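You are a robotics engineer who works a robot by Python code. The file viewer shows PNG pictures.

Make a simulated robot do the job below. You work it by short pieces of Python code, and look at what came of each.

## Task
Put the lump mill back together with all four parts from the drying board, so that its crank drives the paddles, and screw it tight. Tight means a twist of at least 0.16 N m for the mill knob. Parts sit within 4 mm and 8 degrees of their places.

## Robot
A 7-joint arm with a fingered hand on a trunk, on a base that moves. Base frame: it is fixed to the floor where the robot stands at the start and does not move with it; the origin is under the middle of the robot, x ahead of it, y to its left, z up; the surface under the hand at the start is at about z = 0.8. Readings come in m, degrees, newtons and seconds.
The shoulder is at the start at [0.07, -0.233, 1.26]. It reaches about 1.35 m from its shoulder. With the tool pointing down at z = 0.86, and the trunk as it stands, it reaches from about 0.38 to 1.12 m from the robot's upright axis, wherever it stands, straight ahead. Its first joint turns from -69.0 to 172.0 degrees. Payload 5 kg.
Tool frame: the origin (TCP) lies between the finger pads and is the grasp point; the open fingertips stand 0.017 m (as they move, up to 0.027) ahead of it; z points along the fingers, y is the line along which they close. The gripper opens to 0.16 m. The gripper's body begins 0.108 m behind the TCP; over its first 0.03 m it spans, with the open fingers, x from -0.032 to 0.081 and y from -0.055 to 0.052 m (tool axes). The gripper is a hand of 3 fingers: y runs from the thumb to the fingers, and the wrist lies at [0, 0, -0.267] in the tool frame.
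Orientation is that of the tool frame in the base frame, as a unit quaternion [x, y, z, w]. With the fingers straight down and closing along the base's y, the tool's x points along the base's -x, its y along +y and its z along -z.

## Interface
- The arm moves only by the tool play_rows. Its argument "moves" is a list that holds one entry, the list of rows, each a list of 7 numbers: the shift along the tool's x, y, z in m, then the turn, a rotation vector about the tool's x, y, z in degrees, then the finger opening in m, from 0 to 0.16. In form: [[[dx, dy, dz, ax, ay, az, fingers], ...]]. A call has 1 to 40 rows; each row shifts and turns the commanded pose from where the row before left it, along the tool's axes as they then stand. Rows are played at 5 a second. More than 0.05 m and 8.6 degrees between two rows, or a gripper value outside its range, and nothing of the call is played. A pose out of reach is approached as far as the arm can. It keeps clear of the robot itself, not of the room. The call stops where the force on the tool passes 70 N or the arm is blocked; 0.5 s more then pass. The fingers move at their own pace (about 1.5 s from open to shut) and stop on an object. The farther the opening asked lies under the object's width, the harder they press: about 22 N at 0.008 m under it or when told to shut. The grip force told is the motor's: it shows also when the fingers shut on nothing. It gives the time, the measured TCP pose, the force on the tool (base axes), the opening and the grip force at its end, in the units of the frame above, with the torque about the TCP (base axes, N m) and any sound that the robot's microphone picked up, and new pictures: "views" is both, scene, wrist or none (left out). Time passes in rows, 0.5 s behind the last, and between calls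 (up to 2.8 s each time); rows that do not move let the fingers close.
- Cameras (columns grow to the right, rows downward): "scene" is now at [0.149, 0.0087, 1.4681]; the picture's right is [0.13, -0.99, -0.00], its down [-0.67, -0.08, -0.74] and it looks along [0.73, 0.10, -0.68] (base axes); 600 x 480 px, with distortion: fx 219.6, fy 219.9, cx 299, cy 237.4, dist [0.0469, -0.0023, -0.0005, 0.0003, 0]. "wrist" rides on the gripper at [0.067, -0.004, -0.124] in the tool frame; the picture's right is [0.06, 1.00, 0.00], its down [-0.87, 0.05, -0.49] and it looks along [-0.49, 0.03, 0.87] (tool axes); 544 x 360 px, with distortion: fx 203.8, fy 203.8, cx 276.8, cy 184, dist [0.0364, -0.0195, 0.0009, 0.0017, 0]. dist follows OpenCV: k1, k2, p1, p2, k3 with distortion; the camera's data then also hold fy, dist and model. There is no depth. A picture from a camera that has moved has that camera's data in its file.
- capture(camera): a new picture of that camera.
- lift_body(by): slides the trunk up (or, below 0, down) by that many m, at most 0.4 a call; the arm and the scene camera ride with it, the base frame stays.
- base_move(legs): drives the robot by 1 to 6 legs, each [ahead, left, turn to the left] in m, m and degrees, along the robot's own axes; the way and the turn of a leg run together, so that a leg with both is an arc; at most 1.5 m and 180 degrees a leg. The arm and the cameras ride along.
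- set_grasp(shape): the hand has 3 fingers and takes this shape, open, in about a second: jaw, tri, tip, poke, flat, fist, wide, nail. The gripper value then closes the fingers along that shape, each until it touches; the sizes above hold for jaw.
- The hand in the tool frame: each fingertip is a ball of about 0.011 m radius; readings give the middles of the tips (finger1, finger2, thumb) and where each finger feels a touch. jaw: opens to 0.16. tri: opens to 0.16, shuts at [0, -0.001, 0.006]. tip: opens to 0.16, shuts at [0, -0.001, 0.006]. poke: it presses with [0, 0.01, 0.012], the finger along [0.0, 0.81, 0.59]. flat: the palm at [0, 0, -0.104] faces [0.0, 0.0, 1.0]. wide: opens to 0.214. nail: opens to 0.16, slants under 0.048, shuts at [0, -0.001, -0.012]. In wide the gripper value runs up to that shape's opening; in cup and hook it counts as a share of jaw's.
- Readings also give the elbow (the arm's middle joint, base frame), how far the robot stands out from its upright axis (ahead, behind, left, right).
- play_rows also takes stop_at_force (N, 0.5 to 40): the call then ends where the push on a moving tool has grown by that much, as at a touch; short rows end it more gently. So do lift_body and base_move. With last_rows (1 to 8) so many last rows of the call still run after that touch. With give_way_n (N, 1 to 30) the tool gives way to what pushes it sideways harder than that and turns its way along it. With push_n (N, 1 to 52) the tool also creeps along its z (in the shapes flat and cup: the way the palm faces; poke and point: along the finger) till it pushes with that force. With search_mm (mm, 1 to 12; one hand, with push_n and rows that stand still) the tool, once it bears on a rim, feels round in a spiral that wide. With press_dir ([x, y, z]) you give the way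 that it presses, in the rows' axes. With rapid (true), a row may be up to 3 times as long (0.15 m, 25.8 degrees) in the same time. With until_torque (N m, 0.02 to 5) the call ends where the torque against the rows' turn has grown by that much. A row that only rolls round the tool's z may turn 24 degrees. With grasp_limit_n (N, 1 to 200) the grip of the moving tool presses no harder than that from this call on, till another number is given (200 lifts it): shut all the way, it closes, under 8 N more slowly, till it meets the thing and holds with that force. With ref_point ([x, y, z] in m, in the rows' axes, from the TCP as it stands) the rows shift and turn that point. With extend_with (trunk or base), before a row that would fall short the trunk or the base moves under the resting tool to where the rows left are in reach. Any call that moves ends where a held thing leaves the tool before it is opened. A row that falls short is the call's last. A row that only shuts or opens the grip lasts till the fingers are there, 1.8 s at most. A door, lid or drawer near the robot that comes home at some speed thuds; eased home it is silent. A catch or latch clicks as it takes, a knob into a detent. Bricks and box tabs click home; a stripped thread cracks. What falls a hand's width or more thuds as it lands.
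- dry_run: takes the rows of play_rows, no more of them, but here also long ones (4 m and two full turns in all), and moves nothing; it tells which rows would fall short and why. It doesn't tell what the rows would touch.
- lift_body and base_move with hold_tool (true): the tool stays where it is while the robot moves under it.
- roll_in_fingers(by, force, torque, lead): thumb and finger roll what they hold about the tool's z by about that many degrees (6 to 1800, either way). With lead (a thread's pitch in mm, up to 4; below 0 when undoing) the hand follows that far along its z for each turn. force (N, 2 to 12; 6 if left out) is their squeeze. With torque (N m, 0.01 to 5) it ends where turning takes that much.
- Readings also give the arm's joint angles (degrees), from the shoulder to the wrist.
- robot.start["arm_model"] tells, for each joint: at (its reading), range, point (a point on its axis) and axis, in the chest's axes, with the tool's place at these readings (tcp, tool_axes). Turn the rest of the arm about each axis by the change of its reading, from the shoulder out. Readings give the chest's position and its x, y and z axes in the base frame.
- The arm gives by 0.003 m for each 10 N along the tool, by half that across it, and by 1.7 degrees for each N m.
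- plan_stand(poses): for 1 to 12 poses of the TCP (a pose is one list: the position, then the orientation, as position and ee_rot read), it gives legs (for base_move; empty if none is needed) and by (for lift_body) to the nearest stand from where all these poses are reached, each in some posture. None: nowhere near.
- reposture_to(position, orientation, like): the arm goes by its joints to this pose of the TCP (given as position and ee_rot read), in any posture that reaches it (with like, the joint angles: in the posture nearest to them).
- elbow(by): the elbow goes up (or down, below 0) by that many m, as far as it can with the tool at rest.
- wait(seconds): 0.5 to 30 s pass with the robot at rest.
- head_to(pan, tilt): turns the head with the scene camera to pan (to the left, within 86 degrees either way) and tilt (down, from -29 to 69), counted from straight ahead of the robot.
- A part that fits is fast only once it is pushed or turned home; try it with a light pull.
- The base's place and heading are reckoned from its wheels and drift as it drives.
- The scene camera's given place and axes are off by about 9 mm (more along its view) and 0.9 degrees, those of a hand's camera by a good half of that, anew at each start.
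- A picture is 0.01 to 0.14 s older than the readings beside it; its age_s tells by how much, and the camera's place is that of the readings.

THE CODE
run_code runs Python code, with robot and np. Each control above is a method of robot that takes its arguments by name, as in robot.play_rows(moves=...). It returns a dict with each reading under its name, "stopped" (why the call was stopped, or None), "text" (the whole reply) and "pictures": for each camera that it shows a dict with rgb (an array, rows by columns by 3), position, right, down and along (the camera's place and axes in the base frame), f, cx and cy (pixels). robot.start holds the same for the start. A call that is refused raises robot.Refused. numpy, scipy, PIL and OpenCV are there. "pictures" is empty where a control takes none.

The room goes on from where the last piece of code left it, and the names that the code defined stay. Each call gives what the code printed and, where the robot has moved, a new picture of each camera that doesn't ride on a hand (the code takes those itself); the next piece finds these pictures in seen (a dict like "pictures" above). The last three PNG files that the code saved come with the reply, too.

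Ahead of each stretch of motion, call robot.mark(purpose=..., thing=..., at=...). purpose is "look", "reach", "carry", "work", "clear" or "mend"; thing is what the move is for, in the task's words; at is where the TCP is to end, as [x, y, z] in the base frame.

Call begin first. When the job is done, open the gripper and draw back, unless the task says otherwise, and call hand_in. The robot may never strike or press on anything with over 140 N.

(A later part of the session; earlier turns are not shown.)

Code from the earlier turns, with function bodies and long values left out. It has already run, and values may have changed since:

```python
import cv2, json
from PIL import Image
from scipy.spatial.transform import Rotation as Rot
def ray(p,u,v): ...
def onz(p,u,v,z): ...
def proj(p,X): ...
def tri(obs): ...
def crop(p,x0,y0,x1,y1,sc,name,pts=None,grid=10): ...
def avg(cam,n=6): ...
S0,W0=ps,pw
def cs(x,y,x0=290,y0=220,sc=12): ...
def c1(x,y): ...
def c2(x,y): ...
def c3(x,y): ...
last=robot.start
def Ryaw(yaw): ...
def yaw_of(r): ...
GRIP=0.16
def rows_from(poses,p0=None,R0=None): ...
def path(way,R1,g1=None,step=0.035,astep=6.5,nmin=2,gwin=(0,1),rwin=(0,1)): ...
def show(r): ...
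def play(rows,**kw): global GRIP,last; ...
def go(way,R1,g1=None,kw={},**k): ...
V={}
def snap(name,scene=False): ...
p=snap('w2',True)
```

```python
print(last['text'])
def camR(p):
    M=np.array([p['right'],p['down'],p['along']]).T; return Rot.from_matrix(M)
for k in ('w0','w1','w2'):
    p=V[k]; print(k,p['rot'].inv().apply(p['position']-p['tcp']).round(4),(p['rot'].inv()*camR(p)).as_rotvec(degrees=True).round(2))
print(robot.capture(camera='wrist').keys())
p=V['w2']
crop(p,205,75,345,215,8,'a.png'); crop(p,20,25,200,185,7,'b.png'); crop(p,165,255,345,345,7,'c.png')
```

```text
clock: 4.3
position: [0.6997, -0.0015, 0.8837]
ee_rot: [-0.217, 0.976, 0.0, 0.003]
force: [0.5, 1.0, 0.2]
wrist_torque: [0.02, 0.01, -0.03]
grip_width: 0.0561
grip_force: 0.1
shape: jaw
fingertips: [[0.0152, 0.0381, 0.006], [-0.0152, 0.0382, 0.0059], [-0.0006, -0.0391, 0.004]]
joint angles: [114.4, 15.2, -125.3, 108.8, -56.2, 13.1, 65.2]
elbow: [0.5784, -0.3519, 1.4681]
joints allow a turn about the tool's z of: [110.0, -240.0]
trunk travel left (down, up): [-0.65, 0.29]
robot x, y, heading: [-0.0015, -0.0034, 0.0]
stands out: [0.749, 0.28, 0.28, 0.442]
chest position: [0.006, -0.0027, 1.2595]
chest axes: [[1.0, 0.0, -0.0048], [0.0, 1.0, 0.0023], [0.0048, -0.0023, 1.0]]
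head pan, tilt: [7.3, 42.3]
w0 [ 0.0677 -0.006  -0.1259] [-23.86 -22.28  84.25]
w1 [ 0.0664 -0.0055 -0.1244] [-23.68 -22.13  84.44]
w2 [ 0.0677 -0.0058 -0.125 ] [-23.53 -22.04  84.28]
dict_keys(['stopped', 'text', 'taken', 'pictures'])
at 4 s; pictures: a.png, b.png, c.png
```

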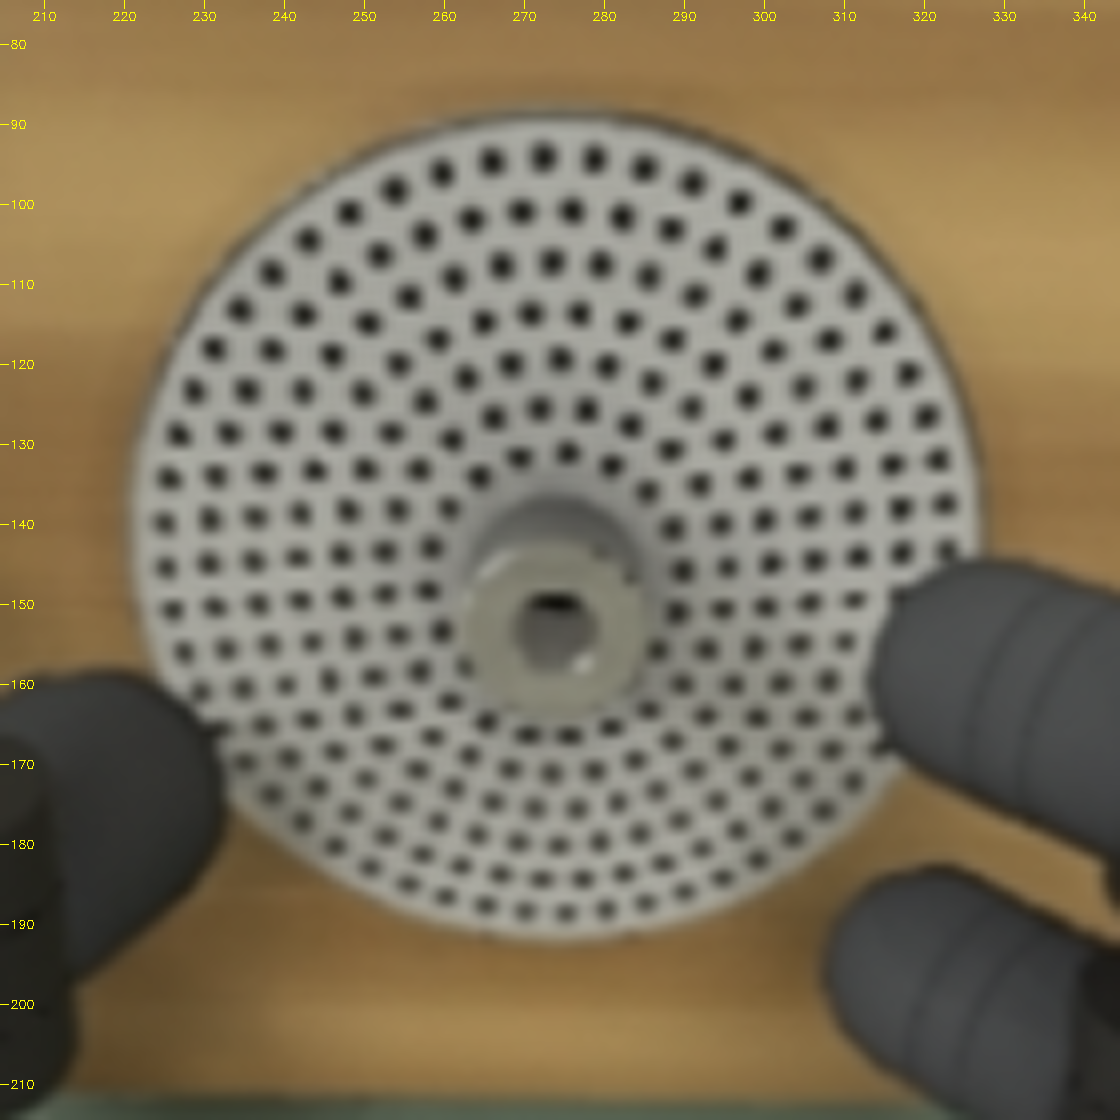

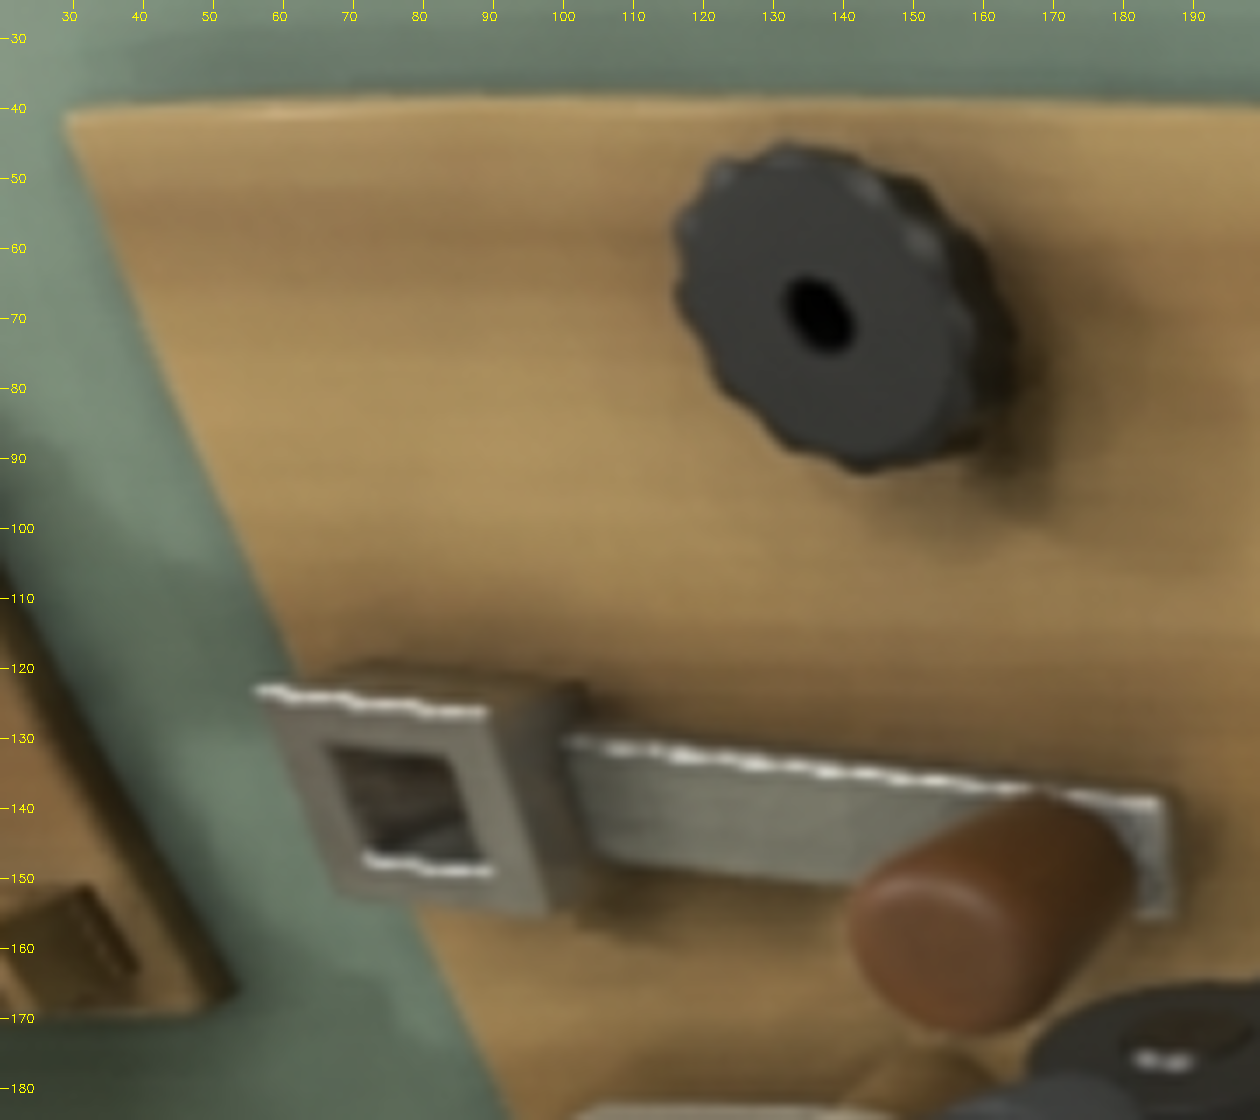

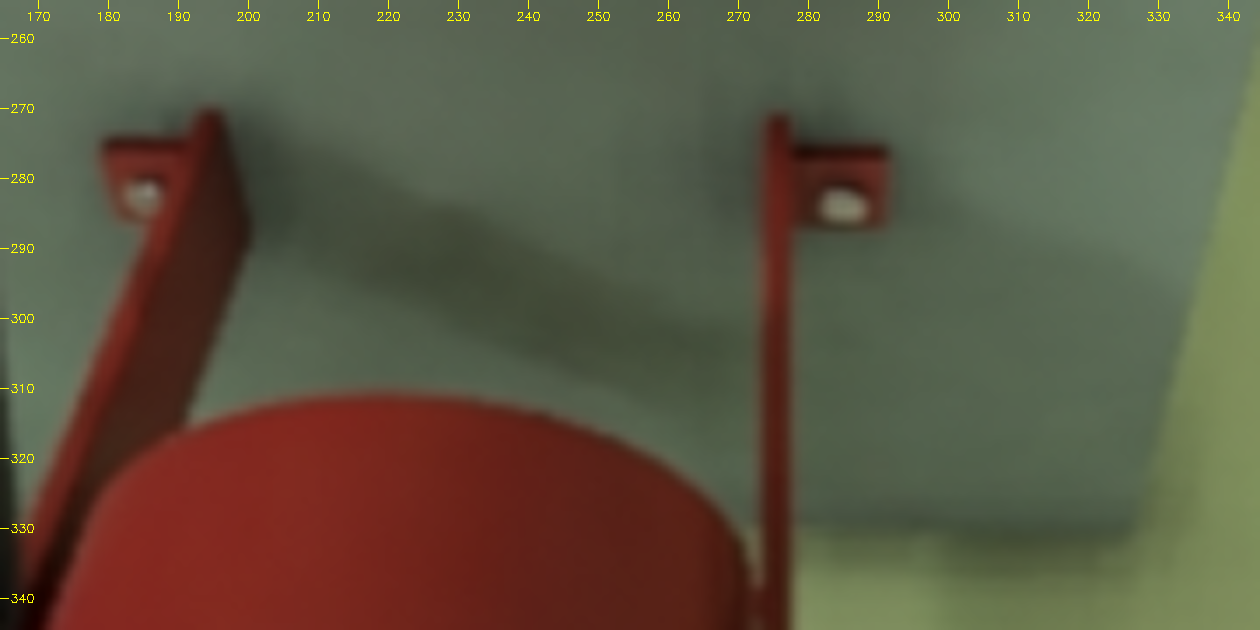

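```python
from scipy.ndimage import map_coordinates, gaussian_filter
from scipy.optimize import least_squares
def sample(img,uv):
    uv=np.asarray(uv,float)
    if img.ndim==2: return map_coordinates(img.astype(float),[uv[...,1],uv[...,0]],order=3,mode='nearest')
    return np.stack([map_coordinates(img[...,c].astype(float),[uv[...,1],uv[...,0]],order=3,mode='nearest') for c in range(3)],-1)
def edge_along(img,P,N,w=3.0):
    t=np.arange(-w,w+1e-6,0.1); S=sample(img,P[:,None,:]+t[None,:,None]*N[:,None,:])
    G=np.linalg.norm(np.gradient(S,axis=1),axis=-1) if S.ndim==3 else abs(np.gradient(S,axis=1))
    i=G.argmax(1); ok=(i>1)&(i<len(t)-2)
    return P+t[i][:,None]*N, G.max(1)*10, ok
def ortho(p,z,x0,y0,res,nx,ny):
    gx,gy=np.meshgrid(x0+res*np.arange(nx),y0+res*np.arange(ny))
    uv=proj(p,np.stack([gx.ravel(),gy.ravel(),np.full(gx.size,z)],1)).reshape(ny,nx,2).astype(np.float32)
    return cv2.remap(p['rgb'],uv[...,0],uv[...,1],cv2.INTER_CUBIC),uv
# fingertip arcs
TIPE=[]
guess={'w0':[(402.5,163.5),(388,199.5),(143,169)],'w1':[(366,160.5),(355.5,197.5),(180,171)],'w2':[(328,158.5),(321,195.5),(217,173)]}
ims=[]
for k,G in guess.items():
    p=V[k];allp=[]
    for j,c in enumerate(G):
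        c=np.array(c,float); r=[14.5,12.8,15][j]
        a=np.radians(np.linspace(150,280,20) if j<2 else np.linspace(-100,30,20)); N=np.stack([np.cos(a),np.sin(a)],1)
        E,g,ok=edge_along(p['rgb'],c+r*N,N,4); ok&=g>20
        TIPE.append((k,j,E[ok])); allp+=list(E[ok])
    crop(p,120,135,430,220,4,'t.png',pts=allp); ims.append(np.array(Image.open('t.png')))
Image.fromarray(np.vstack(ims)).save('t.png')
# floor orthos
O={k:ortho(V[k],0.0,-0.1,-1.2,0.004,300,560) for k in('w0','w1','w2')}
Image.fromarray(np.hstack([O[k][0] for k in O])).resize((1500,933)).save('o.png')
```

```text
at 4 s; pictures: t.png, o.png
```

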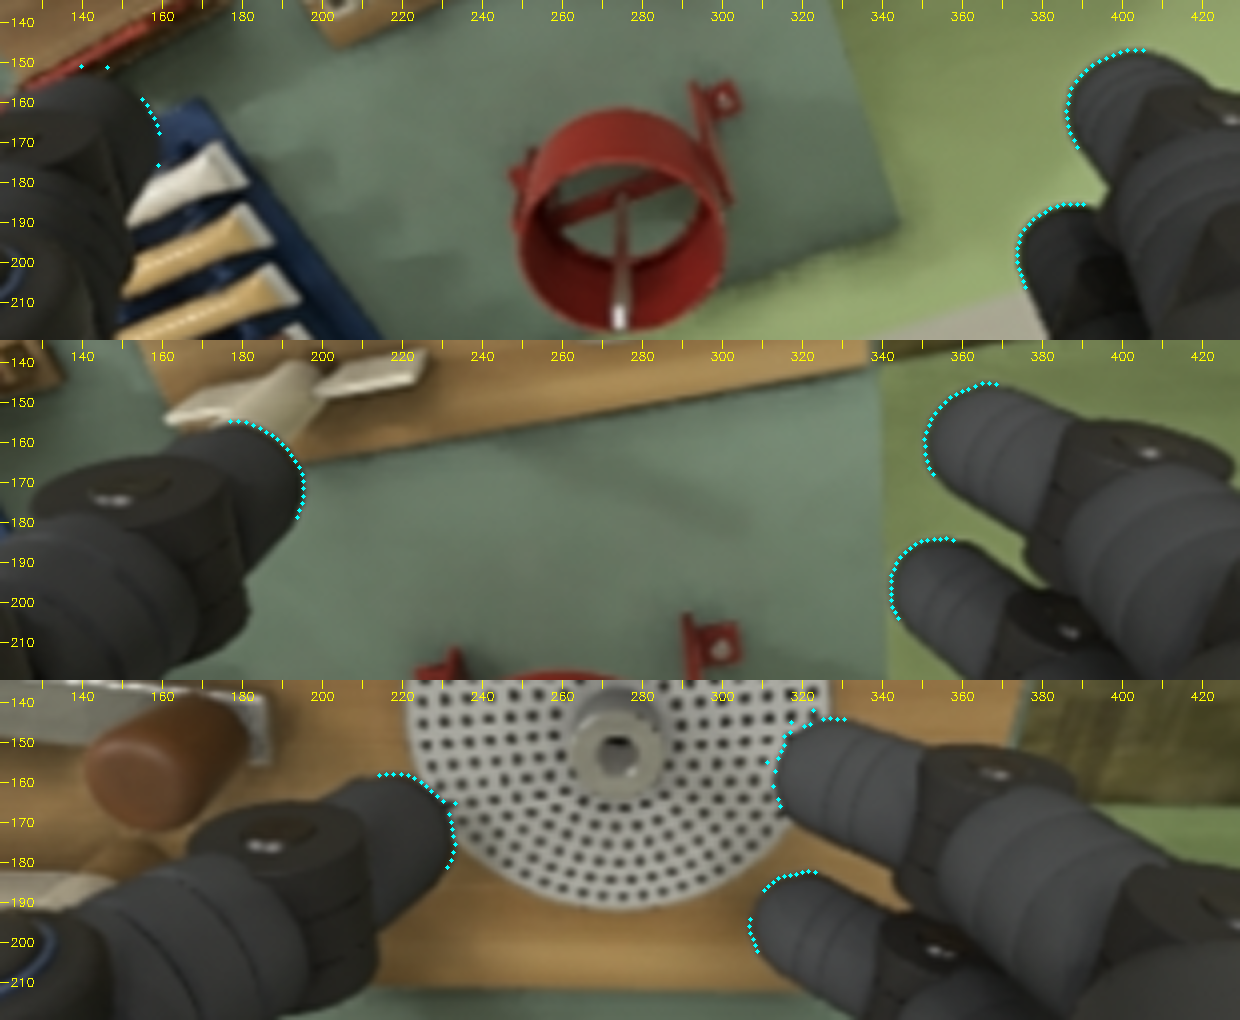

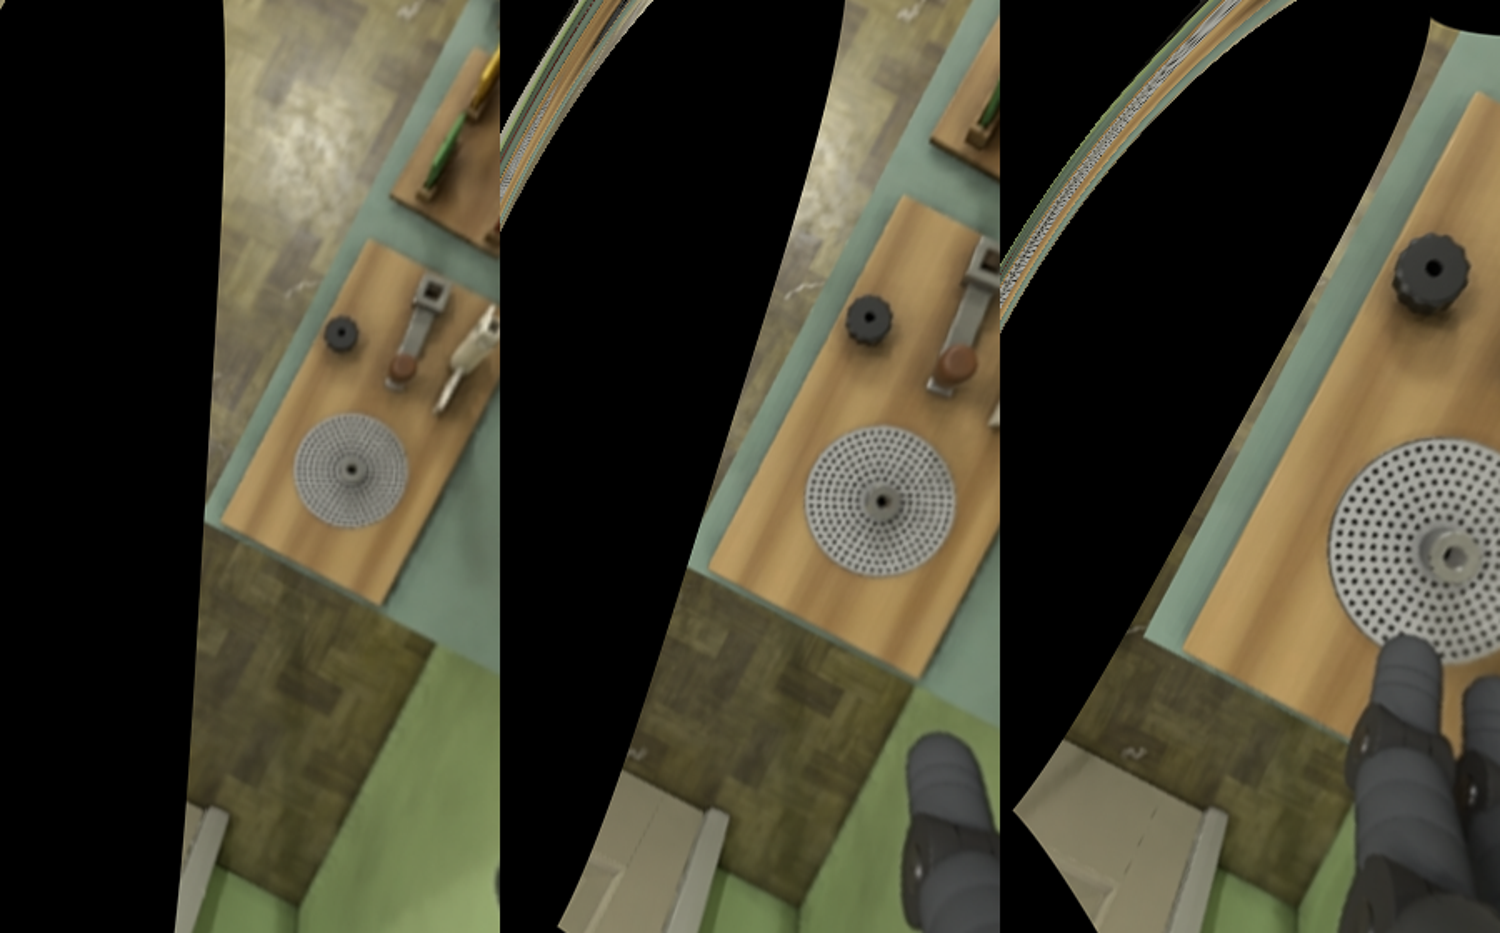

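```python
def hp(im,s1=1.0,s2=8):
    g=im.astype(np.float32).mean(2); return (gaussian_filter(g,s1)-gaussian_filter(g,s2)).astype(np.float32)
def match(A,B,x,y,h=16,sr=12):
    T=A[y-h:y+h+1,x-h:x+h+1];S=B[y-h-sr:y+h+sr+1,x-h-sr:x+h+sr+1]
    if T.shape!=(2*h+1,)*2 or S.shape!=(2*(h+sr)+1,)*2: return None
    C=cv2.matchTemplate(S,T,cv2.TM_CCOEFF_NORMED);_,m,_,(i,j)=cv2.minMaxLoc(C)
    if m<0.88 or not(0<i<2*sr and 0<j<2*sr): return None
    hx=C[j,i-1]-2*m+C[j,i+1];hy=C[j-1,i]-2*m+C[j+1,i]
    if hx>-0.012 or hy>-0.012: return None
    return x+i-sr-0.5*(C[j,i+1]-C[j,i-1])/hx, y+j-sr-0.5*(C[j+1,i]-C[j-1,i])/hy
def uvat(uv,x,y): return np.array([map_coordinates(uv[...,c],[[y],[x]],order=1)[0] for c in(0,1)])
H={k:hp(O[k][0]) for k in O}
TR={}  # name -> {view:(u,v)}
from matplotlib.path import Path
```

```text
Traceback (most recent call last):
  File "code10", line 15, in <module>
    from matplotlib.path import Path
ModuleNotFoundError: No module named 'matplotlib'
at 4 s; pictures: none, as the robot has not moved
```

```python
def inpoly(poly,x,y): return cv2.pointPolygonTest(np.array(poly,np.float32)*0.6,(float(x),float(y)),True)
floor={'w0':[[(225,0),(465,0),(205,515)],[(205,530),(430,645),(300,900),(215,860),(228,810),(190,800)]],
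'w1':[[(345,0),(465,0),(215,510)],[(190,572),(415,685),(300,900),(215,860),(228,810),(125,768)]],
'w2':[[(140,640),(345,745),(345,810),(300,900),(215,860),(228,810),(68,740)]]}
def okf(k,x,y): return any(inpoly(P,x,y)>13 for P in floor[k])
n=0
for y in range(30,540,12):
  for x in range(30,280,12):
    if not okf('w1',x,y): continue
    t={'w1':uvat(O['w1'][1],x,y)}
    for k in('w0','w2'):
        if okf(k,x,y):
            m=match(H['w1'],H[k],x,y,h=11,sr=8)
            if m: t[k]=uvat(O[k][1],*m)
    if len(t)>1: TR['f%d'%n]=t;n+=1
print(n,sum(len(t)==3 for t in TR.values()))
# sieve dots
def dots(p,box,s):
    g=p['rgb'].astype(float).mean(2); x0,y0,x1,y1=box
    G=cv2.resize(g[y0:y1,x0:x1],None,fx=6,fy=6,interpolation=cv2.INTER_CUBIC)
    D=gaussian_filter(G,s*6*2)-gaussian_filter(G,s*6*0.7)
    from scipy.ndimage import maximum_filter
    yy,xx=np.nonzero((D==maximum_filter(D,15))&(D>8))
    return np.stack([x0+(xx+0.5)/6-0.5,y0+(yy+0.5)/6-0.5],1)
d1=dots(V['w1'],(230,55,310,140),0.8);d2=dots(V['w2'],(215,85,332,195),1.1)
def top(p,D,z): return np.array([onz(p,*q,z)[:2] for q in D])
def ctr(p,a,b): return (onz(p,*a,0.80)[:2]+onz(p,*b,0.80)[:2])/2
A=top(V['w1'],d1,0.80);B=top(V['w2'],d2,0.80)
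def fitc(P):
    c=np.median(P,0)
    for it in range(3):
        r=np.linalg.norm(P-c,axis=1)
    return c
best=None
from scipy.spatial import cKDTree
for sc in np.arange(0.94,1.07,0.005):
  for dx in np.arange(-0.008,0.008,0.0005):
    for dy in np.arange(-0.008,0.008,0.0005):
        Q=(B-[0.70,-0.005])*sc+[0.70+dx,-0.005+dy]; d,i=cKDTree(A).query(Q); e=np.minimum(d,0.0015).mean()
        if best is None or e<best[0]: best=(e,sc,dx,dy,d,i)
print(best[:4],len(A),len(B),(best[4]<0.0008).sum())
for j in np.nonzero(best[4]<0.0008)[0][::5]: TR['d%d'%j]={'w1':d1[best[5][j]],'w2':d2[j]}
crop(V['w0'],270,0,340,110,8,'a.png');crop(V['w1'],300,0,370,160,6,'b.png');crop(V['w2'],340,0,440,190,6,'c.png')
```

```text
79 26
(np.float64(0.0005031598640805879), np.float64(0.97), np.float64(-0.001999999999999995), np.float64(-0.000999999999999994)) 274 307 242
at 4 s; pictures: a.png, b.png, c.png
```

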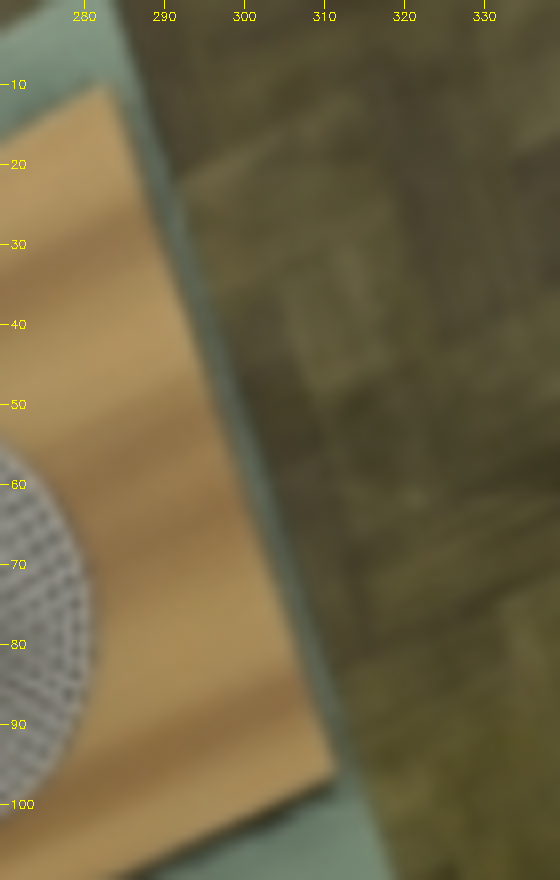

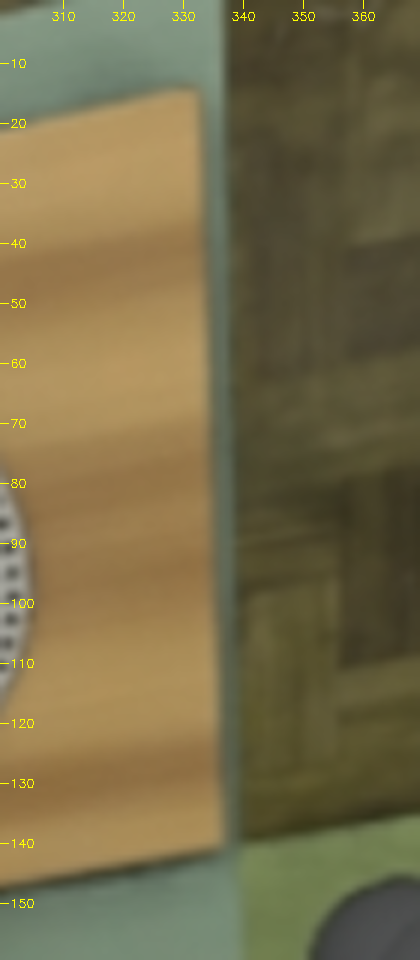

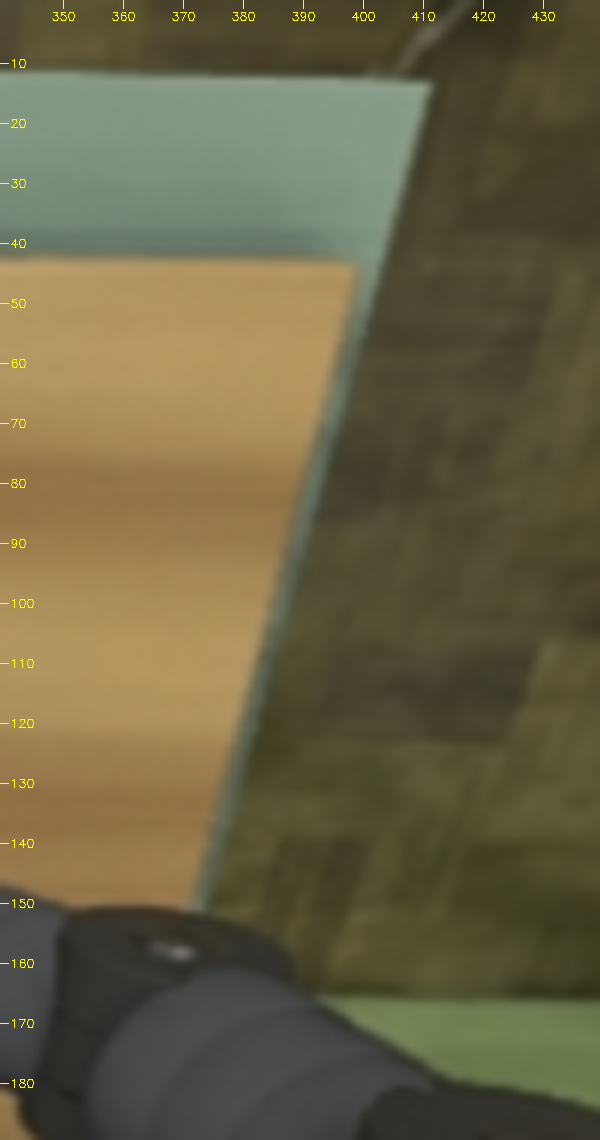

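```python
def w1a(x,y): return cs(x,y,130,40,7)
def w1b(x,y): return cs(x,y,210,195,8)
def w2a(x,y): return cs(x,y,205,75,8)
def w2b(x,y): return cs(x,y,20,25,7)
def w2c(x,y): return cs(x,y,165,255,7)
TR['hub']={'w0':c1(779,402),'w1':w1a(982,439),'w2':w2a(556,632)}
TR['knob']={'w0':c1(311,328),'w1':w1a(377,180),'w2':w2b(820,315)}
TR['crank']={'w0':c1(219,648),'w1':w1a(168,544),'w2':w2b(407,810)}
TR['handle']={'w0':c1(444,563),'w1':w1a(492,543),'w2':w2b(932,952)}
TR['bc1']={'w0':c1(3,400),'w2':w2b(62,115)}
TR['bc3']={'w0':cs(337,773,270,0,8),'w1':cs(224,848,300,0,6)}
TR['bc4']={'w0':cs(108,82,270,0,8),'w1':cs(199,86,300,0,6),'w2':cs(360,262,340,0,6)}
TR['bolt']={'w0':c2(708,197),'w1':w1b(722,140),'w2':w2c(843,206)}
TR['bolt2']={'w1':w1b(148,218),'w2':w2c(144,196)}
TR['tip']={'w0':c2(447,760),'w1':w1b(357,1046)}
KW=np.array([[203.8,0,276.8],[0,203.8,184],[0,0,1]]);DW=np.array(W0['dist'],float)
def und(uv): 
    n=cv2.undistortPoints(np.array(uv,float).reshape(-1,1,2),KW,DW)[:,0]; d=np.c_[n,np.ones(len(n))]; return d/np.linalg.norm(d,axis=1)[:,None]
M0t=np.array([0.067,-0.004,-0.124]);M0R=Rot.from_rotvec([-23.69,-22.15,84.32],degrees=True)
def BA(views,sg=(0.0004,0.08),sh=(0.0006,0.15),verbose=True):
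    names=[n for n,t in TR.items() if sum(k in views for k in t)>=2]
    D={n:{k:und(TR[n][k])[0] for k in TR[n] if k in views} for n in names}
    TE=[(k,j,und(E)) for k,j,E in TIPE if len(E)>8]
    def unpack(x):
        C={k:(V[k]['position']+x[14+6*i:17+6*i],camR(V[k])*Rot.from_rotvec(x[17+6*i:20+6*i])) for i,k in enumerate(views)}
        return M0t+x[:3],M0R*Rot.from_rotvec(x[3:6]),C
    def pts(C):
        Mx={k:C[k][1].as_matrix() for k in C};out={};res=[]
        for n in names:
            ds=[(C[k][0],Mx[k]@d) for k,d in D[n].items()]
            X=None
            for it in range(2):
                A=np.zeros((3,3));b=np.zeros(3)
                for o,d in ds:
                    w=1 if X is None else 1/((X-o)@(X-o)); M=(np.eye(3)-np.outer(d,d))*w;A+=M;b+=M@o
                if n[0]=='f' and n[1].isdigit(): A[2,2]+=(0.0015/0.003)**2
                X=np.linalg.solve(A,b)
            out[n]=X; s=0.25 if n[1].isdigit() and n[0]=='d' else 0.4
            for o,d in ds: res+=list(np.cross(d,(X-o)/np.linalg.norm(X-o))*204/s)
            if n[0]=='f' and n[1].isdigit(): res.append(X[2]/0.003)
        return out,res
    def f(x,full=False):
        Mt,MR,C=unpack(x); P,r=pts(C); r1=list(r); r2=[];r3=[];r4=[]
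        for i,k in enumerate(views):
            r2+=list((camR(V[k]).inv().apply(C[k][0]-V[k]['position'])-x[6:9])/sg[0])+list(np.degrees(x[17+6*i:20+6*i]-x[9:12])/sg[1])
            r3+=list((V[k]['rot'].inv().apply(C[k][0]-V[k]['tcp'])-Mt)/sh[0])+list(((V[k]['rot']*MR).inv()*C[k][1]).as_rotvec(degrees=True)/sh[1])
        for k,j,d in TE:
            c=MR.inv().apply(np.array(V[k]['tips'][j])-Mt);L=np.linalg.norm(c)
            r4+=list((np.arccos(d@c/L)-np.arcsin((0.011+x[12+(j==2)])/L))*204/1.5)
        pr=list(x[:3]/0.005)+list(np.degrees(x[3:6])/0.6)+list(x[12:14]/0.001)
        if full: return P,r1,r2,r3,r4
        return np.array(r1+r2+r3+r4+pr)
    s=least_squares(f,np.zeros(14+6*len(views)),loss='soft_l1',x_scale=1e-3,max_nfev=30)
    Mt,MR,C=unpack(s.x);P,r1,r2,r3,r4=f(s.x,True)
    if verbose:
        print('mount',Mt.round(4),np.degrees(s.x[3:6]).round(2),'given offs',s.x[6:9].round(4),np.degrees(s.x[9:12]).round(2),'r',s.x[12:14].round(4))
        print('rms',np.std(r1),np.std(r4)*1.5);print(np.array(r2).reshape(-1,6).round(1));print(np.array(r3).reshape(-1,6).round(1))
        for n in P:
            if not n[1].isdigit(): print(n,P[n].round(4))
        dz=[P[n][2] for n in P if n[0]=='d' and n[1].isdigit()];print('disc z',np.median(dz))
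    return dict(Mt=Mt,MR=MR,C=C,P=P,x=s.x)
B=BA(['w0','w1','w2'])
```

```text
mount [ 0.0664 -0.0003 -0.1246] [ 0.22 -0.13  0.26] given offs [0.0055 0.0008 0.0011] [ 0.2  -0.14  0.24] r [-0.0006  0.0008]
rms 0.16098006791974706 0.5284604115342699
[[ 0.5  0.1  0.9  0.3  0.5 -0.1]
 [-1.7 -0.6 -1.8  0.3 -0.  -0.5]
 [ 0.5  0.5  0.2 -0.7 -0.4  0.7]]
[[ 0.3  0.1 -0.8 -1.2  0.4 -0.4]
 [-0.7 -0.6  0.4  0.2 -0.2  0.4]
 [ 0.3  0.5  0.2  0.7 -0.3 -0.2]]
hub [7.002e-01 1.000e-04 8.296e-01]
knob [ 0.6905 -0.1227  0.8295]
crank [ 0.7728 -0.1598  0.8287]
handle [ 0.7431 -0.0868  0.8552]
bc1 [ 0.715  -0.2148  0.8121]
bc3 [0.7277 0.1249 0.8111]
bc4 [0.5784 0.0476 0.8094]
bolt [0.8857 0.1174 0.81  ]
bolt2 [ 0.9565 -0.0178  0.8085]
tip [0.9194 0.0504 1.0148]
disc z 0.8126378222742769
at 4 s; pictures: none, as the robot has not moved
```

```python
def corr(k,B_=None):
    B_=B_ or B; p=dict(V[k])
    if k in B_['C']: o,R=B_['C'][k]
    else:
        x=B_['x']; o1=p['position']+camR(p).apply(x[6:9]);R1=camR(p)*Rot.from_rotvec(x[9:12])
        o2=p['tcp']+p['rot'].apply(B_['Mt']);R2=p['rot']*B_['MR']
        o=0.6*o1+0.4*o2;R=R1*Rot.from_rotvec(0.3*(R1.inv()*R2).as_rotvec())
    M=R.as_matrix();p.update(position=o,right=M[:,0],down=M[:,1],along=M[:,2]);return p
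def circ(c,r,n=36,a0=0,a1=360):
    a=np.radians(np.linspace(a0,a1,n,endpoint=False));return np.array(c)+np.stack([r*np.cos(a),r*np.sin(a),0*a],1)
C0,C1,C2=corr('w0'),corr('w1'),corr('w2')
def fitcircle(obs,x0,fix={}):
    def f(x):
        r=[]
        for p,Q in obs:
            for q in Q:
                X=onz(p,*q,x[2]); r.append((np.linalg.norm(X[:2]-x[:2])-x[3])*1000)
        for i,v in fix.items(): r.append((x[i]-v)*1e4)
        return r
    s=least_squares(f,x0);return s.x.round(4),np.std(s.fun).round(2)
print('rim outer',fitcircle([(C0,[c2(*q) for q in [(196,565),(716,565),(456,782),(450,343),(260,715),(650,715)]]),(C1,[w1b(*q) for q in [(84,625),(701,635),(420,828),(390,423),(200,775),(600,775)]])],[0.92,0.05,0.93,0.06]))
print('bottom outer',fitcircle([(C0,[c2(*q) for q in [(455,218),(320,258),(600,275)]]),(C1,[w1b(*q) for q in [(410,180),(250,222),(600,240)]]),(C2,[w2c(*q) for q in [(390,393),(200,425),(600,432),(720,510)]])],[0.92,0.05,0.87,0.06],{0:0.921,1:0.05}))
print('ledge',fitcircle([(C0,[c2(*q) for q in [(450,597),(305,530),(645,470),(560,565)]]),(C1,[w1b(*q) for q in [(450,534),(300,505),(560,500)]])],[0.92,0.05,0.87,0.05],{0:0.921,1:0.05}))
def zon(p,u,v,xy):
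    o,d=ray(p,u,v);t=(np.array(xy)-o[:2])@d[:2]/(d[:2]@d[:2]);return (o+t*d).round(4)
print('foot',zon(C0,*c2(455,445),[0.921,0.05]),'shoulder',zon(C1,*w1b(368,950),[0.921,0.05]),'tip',zon(C1,*w1b(358,1048),[0.921,0.05]),zon(C0,*c2(447,762),[0.921,0.05]))
print('spindle dia',np.linalg.norm(zon(C1,*w1b(352,830),[0.921,0.05])-zon(C1,*w1b(406,830),[0.921,0.05])),np.linalg.norm(zon(C1,*w1b(342,1010),[0.921,0.05])-zon(C1,*w1b(381,1010),[0.921,0.05])))
print('disc',fitcircle([(C2,[w2a(*q) for q in [(132,530),(982,510),(555,120),(555,940),(250,240),(850,235)]])],[0.7,0,0.8126,0.05],{2:0.8126}))
print('hub',fitcircle([(C2,[w2a(*q) for q in [(461,632),(652,632),(555,540),(555,720)]])],[0.7,0,0.8296,0.01],{2:0.8296}))
print('hole',fitcircle([(C2,[w2a(*q) for q in [(514,632),(598,632),(555,592),(555,673)]])],[0.7,0,0.8296,0.005],{2:0.8296}))
print('rotor top',onz(C0,*c1(351,840),0.92),onz(C0,*c1(351,840),0.93))
crop(V['w2_s'],290,180,370,290,10,'s.png')
```

```text
rim outer (array([0.9254, 0.0517, 0.9423, 0.0579]), np.float64(0.62))
bottom outer (array([0.921 , 0.05  , 0.8797, 0.0554]), np.float64(0.71))
ledge (array([0.921 , 0.05  , 0.8801, 0.0496]), np.float64(0.81))
foot [0.921  0.0511 0.8896] shoulder [0.9208 0.0512 1.0004] tip [0.9208 0.051  1.0142] [0.921  0.0503 1.0134]
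spindle dia 0.00900222194794153 0.005930430001273107
disc (array([0.7003, 0.    , 0.8126, 0.0524]), np.float64(0.13))
hub (array([7.002e-01, 2.000e-04, 8.296e-01, 1.100e-02]), np.float64(0.02))
hole (array([7.003e-01, 2.000e-04, 8.296e-01, 4.900e-03]), np.float64(0.05))
rotor top [ 0.79928689 -0.09791725  0.92      ] [ 0.79628614 -0.09448291  0.93      ]
at 4 s; pictures: s.png
```

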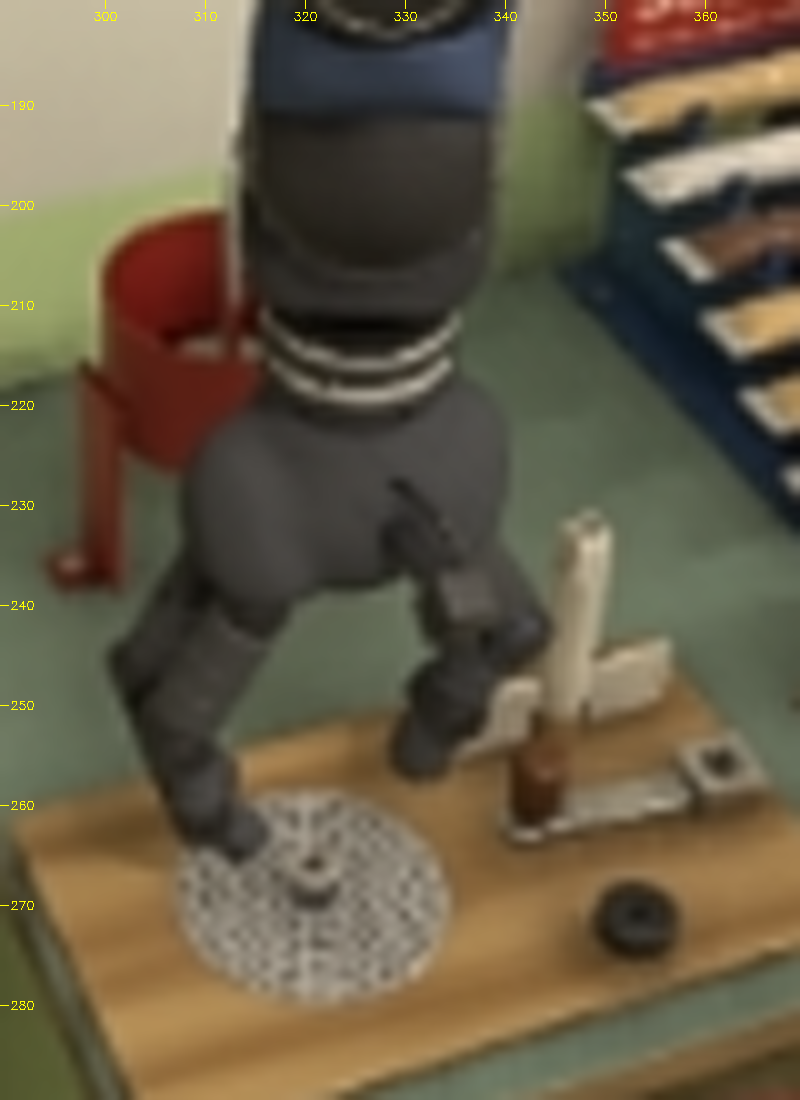

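```python
def tcp_est(k):
    p=corr(k);R=camR(p)*B['MR'].inv();return p['position']-R.apply(B['Mt']),R
def setlast(k):
    global last
    t,R=tcp_est(k); last=dict(last); print('est',t.round(4),'read',last['position']); last['position']=list(t); last['ee_rot']=list(R.as_quat())
setlast('w2')
tgt=np.array([0.7002,0.0001,0.8315])-Ryaw(25).apply([0,0.003,0])
go([tgt],Ryaw(25),0.04,step=0.02)
p=snap('w3'); C3=corr('w3'); print(tcp_est('w3')[0],tgt)
crop(p,180,95,370,260,6,'a.png',pts=np.r_[proj(C3,circ([0.7002,0.0001,0.8296],0.011,12)),proj(C3,circ([0.7002,0.0001,0.8126],0.0524,36))])
```

```text
est [ 0.6993 -0.0015  0.8834] read [0.6997, -0.0015, 0.8837]
pos [0.7022, 0.0021, 0.843] yaw 25.06 tilt [-1.44  1.21] F [-4.2, 6.0, 30.2] T [0.69, 0.92, -0.02] w 0.0439 gf 0.0 stopped None
   fingertips: [[0.015, 0.0334, 0.003], [-0.015, 0.0309, 0.0058], [0.0004, -0.0323, 0.0045]]
   touch: [[0.0156, 0.0319, 0.0151], -, -]
   joint angles: [110.8, 15.0, -126.4, 106.2, -54.3, 12.6, 63.4]
   joints allow a turn about the tool's z of: [110.0, -240.0]
[0.70162663 0.00204061 0.84309059] [ 0.70146785 -0.00261892  0.8315    ]
at 6 s; pictures: scene, a.png
```

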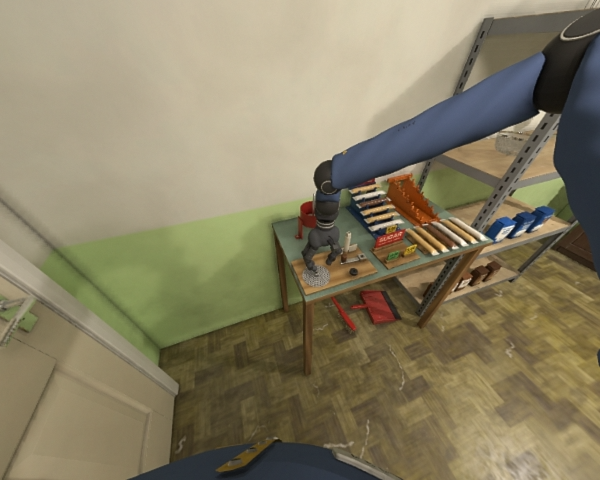

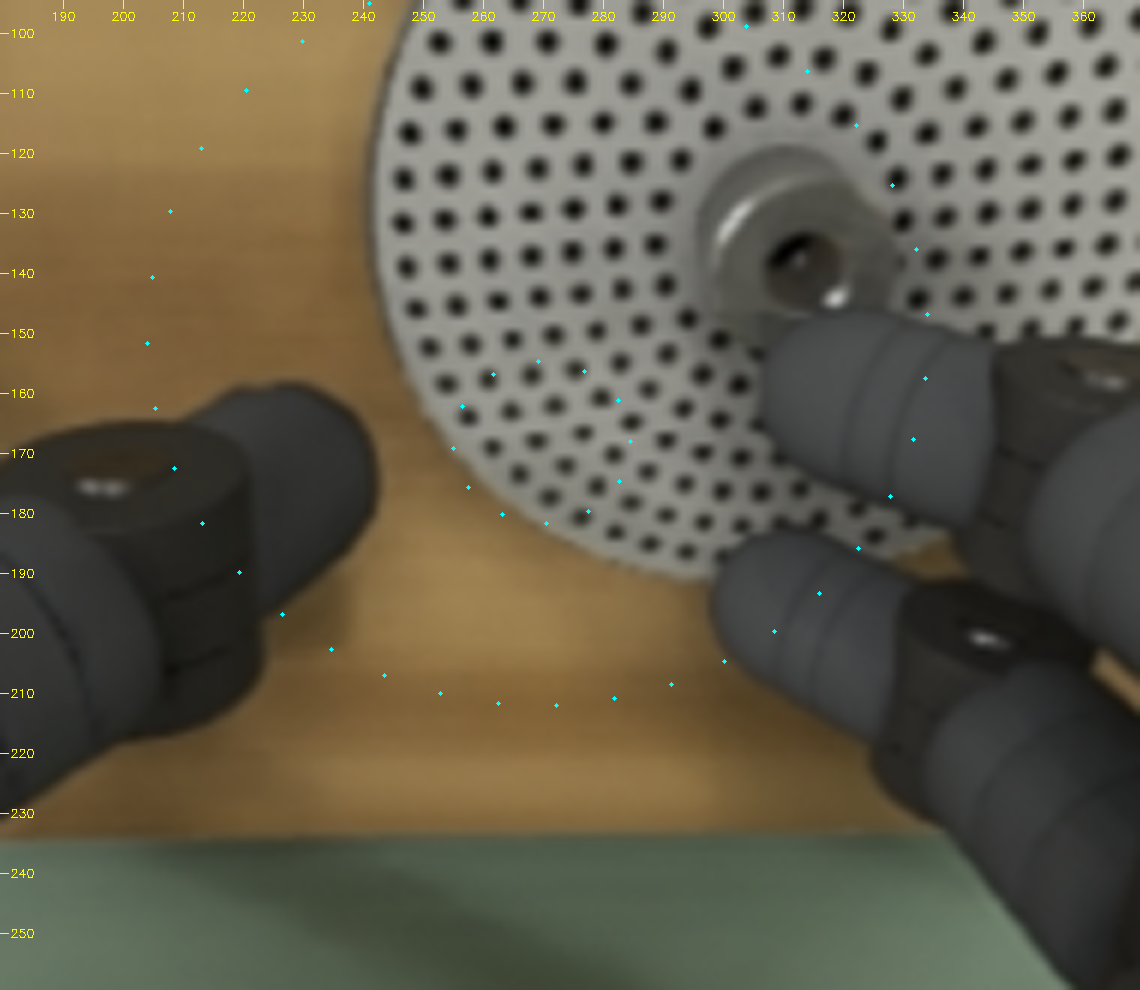

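```python
V['w3_s']=avg('scene',8)
crop(V['w2_s'],280,220,390,310,6,'t1.png');crop(V['w3_s'],280,220,390,310,6,'t2.png')
Image.fromarray(np.hstack([np.array(Image.open(f)) for f in('t1.png','t2.png')])).save('s.png')
pts=np.array([B['P'][n] for n in('knob','crank','handle','bc4','bc3','bolt','bolt2')])
crop(V['w3'],0,0,544,360,2.4,'w.png',grid=20,pts=proj(C3,pts))
print(onz(C3,*cs(804,268,180,95,6),0.8296))
print(last['text'])
```

```text
[0.66625011 0.01662739 0.8296    ]
clock: 5.6
position: [0.7022, 0.0021, 0.843]
ee_rot: [-0.217, 0.976, 0.013, -0.01]
force: [-4.2, 6.0, 30.2]
wrist_torque: [0.69, 0.92, -0.02]
grip_width: 0.0439
grip_force: 0.0
shape: jaw
fingertips: [[0.015, 0.0334, 0.003], [-0.015, 0.0309, 0.0058], [0.0004, -0.0323, 0.0045]]
touch: [[0.0156, 0.0319, 0.0151], -, -]
joint angles: [110.8, 15.0, -126.4, 106.2, -54.3, 12.6, 63.4]
elbow: [0.592, -0.3496, 1.4327]
joints allow a turn about the tool's z of: [110.0, -240.0]
trunk travel left (down, up): [-0.65, 0.29]
robot x, y, heading: [-0.0016, -0.0034, 0.0]
stands out: [0.754, 0.28, 0.28, 0.44]
chest position: [0.0026, -0.0018, 1.2587]
chest axes: [[1.0, 0.0002, -0.0025], [-0.0002, 1.0, 0.0021], [0.0025, -0.0021, 1.0]]
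head pan, tilt: [7.3, 42.3]
at 6 s; pictures: t2.png, s.png, w.png
```

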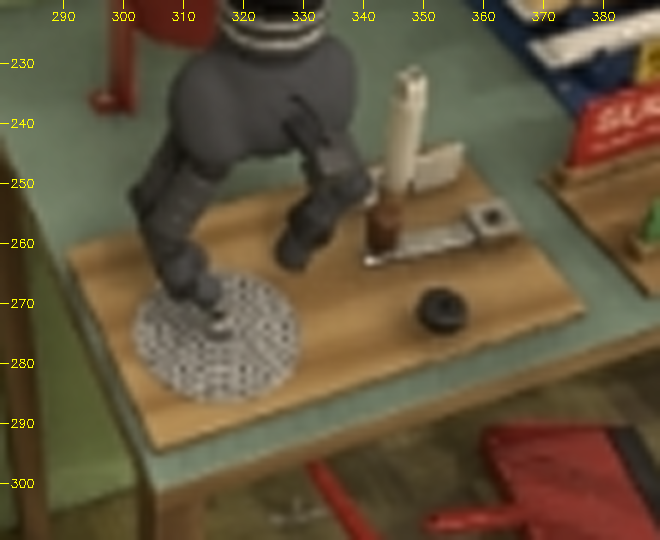

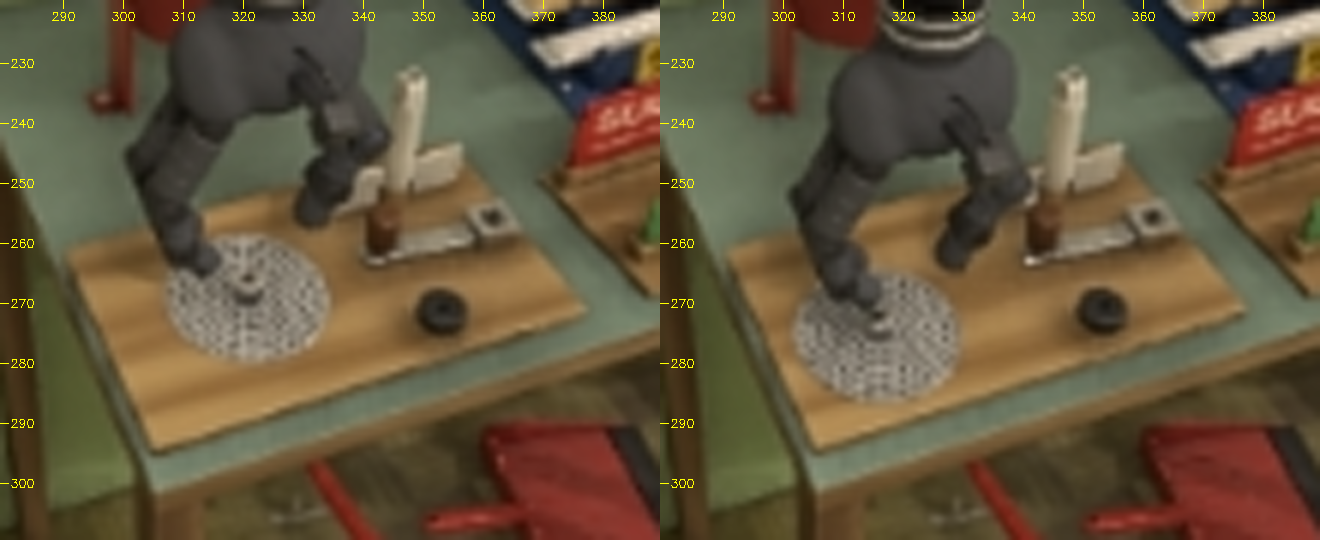

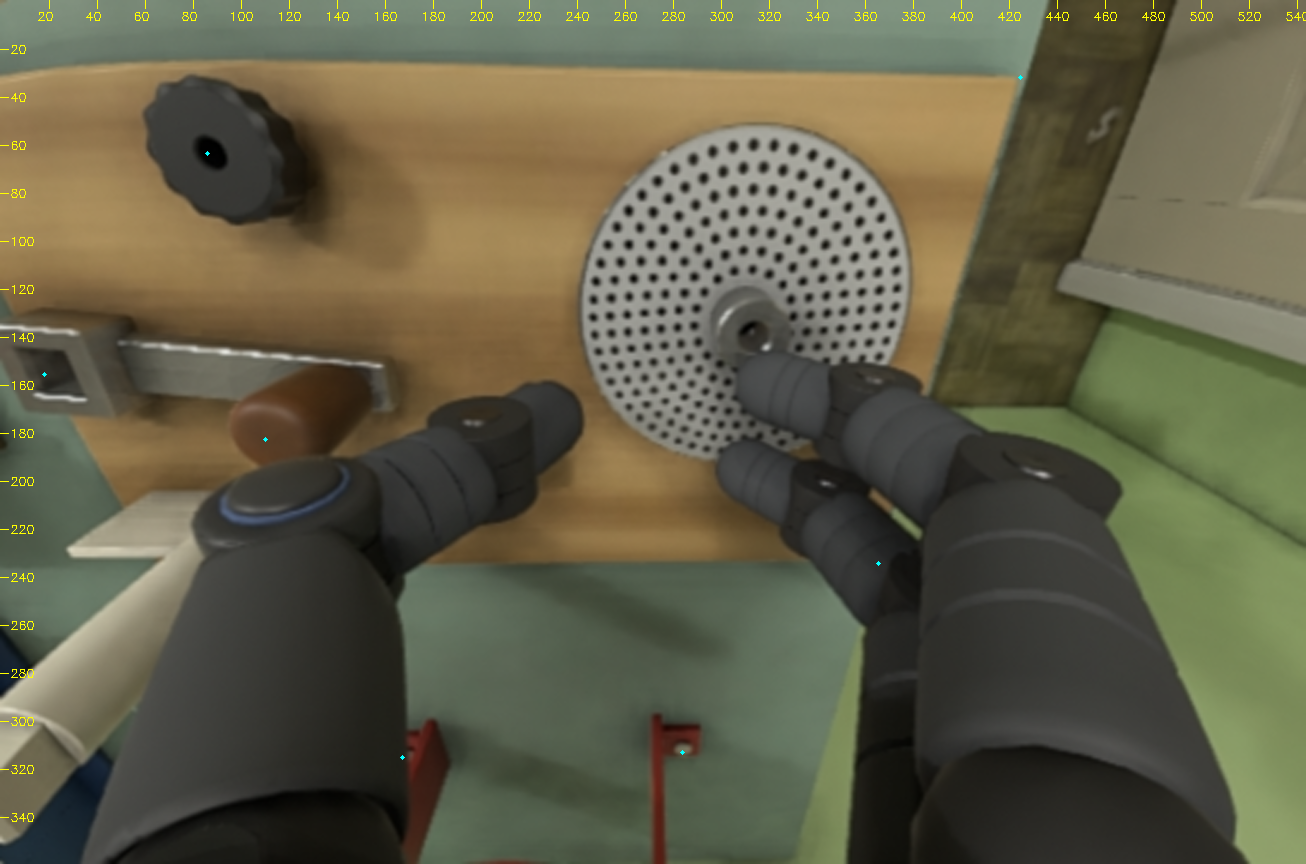

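```python
robot.mark(purpose='mend',thing='sieve disc',at=[0.6675,0.014,0.831])
last=dict(last);last['position']=list(tgt);last['ee_rot']=list(Ryaw(25).as_quat())
t2=np.array([0.6663,0.0166,0.858])-Ryaw(25).apply([0,0.003,0])
go([[tgt[0],tgt[1],0.866],[0.68,0.008,0.866],t2],Ryaw(25),0.044,step=0.018)
p=snap('w4'); C4=corr('w4'); print(tcp_est('w4')[0],t2)
crop(p,180,70,370,235,6,'a.png',pts=np.r_[proj(C4,circ([0.6663,0.0166,0.8296],0.011,12)),proj(C4,circ([0.6663,0.0166,0.8126],0.0524,36))])
```

```text
pos [0.6702, 0.0136, 0.8588] yaw 25.07 tilt [-0.2  -0.16] F [0.0, 0.0, 0.7] T [-0.04, 0.0, 0.0] w 0.0428 gf 0.0 stopped None
   fingertips: [[0.0156, 0.0325, 0.0069], [-0.0157, 0.0321, 0.0063], [-0.0007, -0.0336, 0.0055]]
   joint angles: [112.6, 13.9, -125.1, 111.1, -55.5, 10.5, 68.5]
   joints allow a turn about the tool's z of: [110.0, -250.0]
[0.66989909 0.01409294 0.85832714] [0.66756785 0.01388108 0.858     ]
at 7 s; pictures: scene, a.png
```

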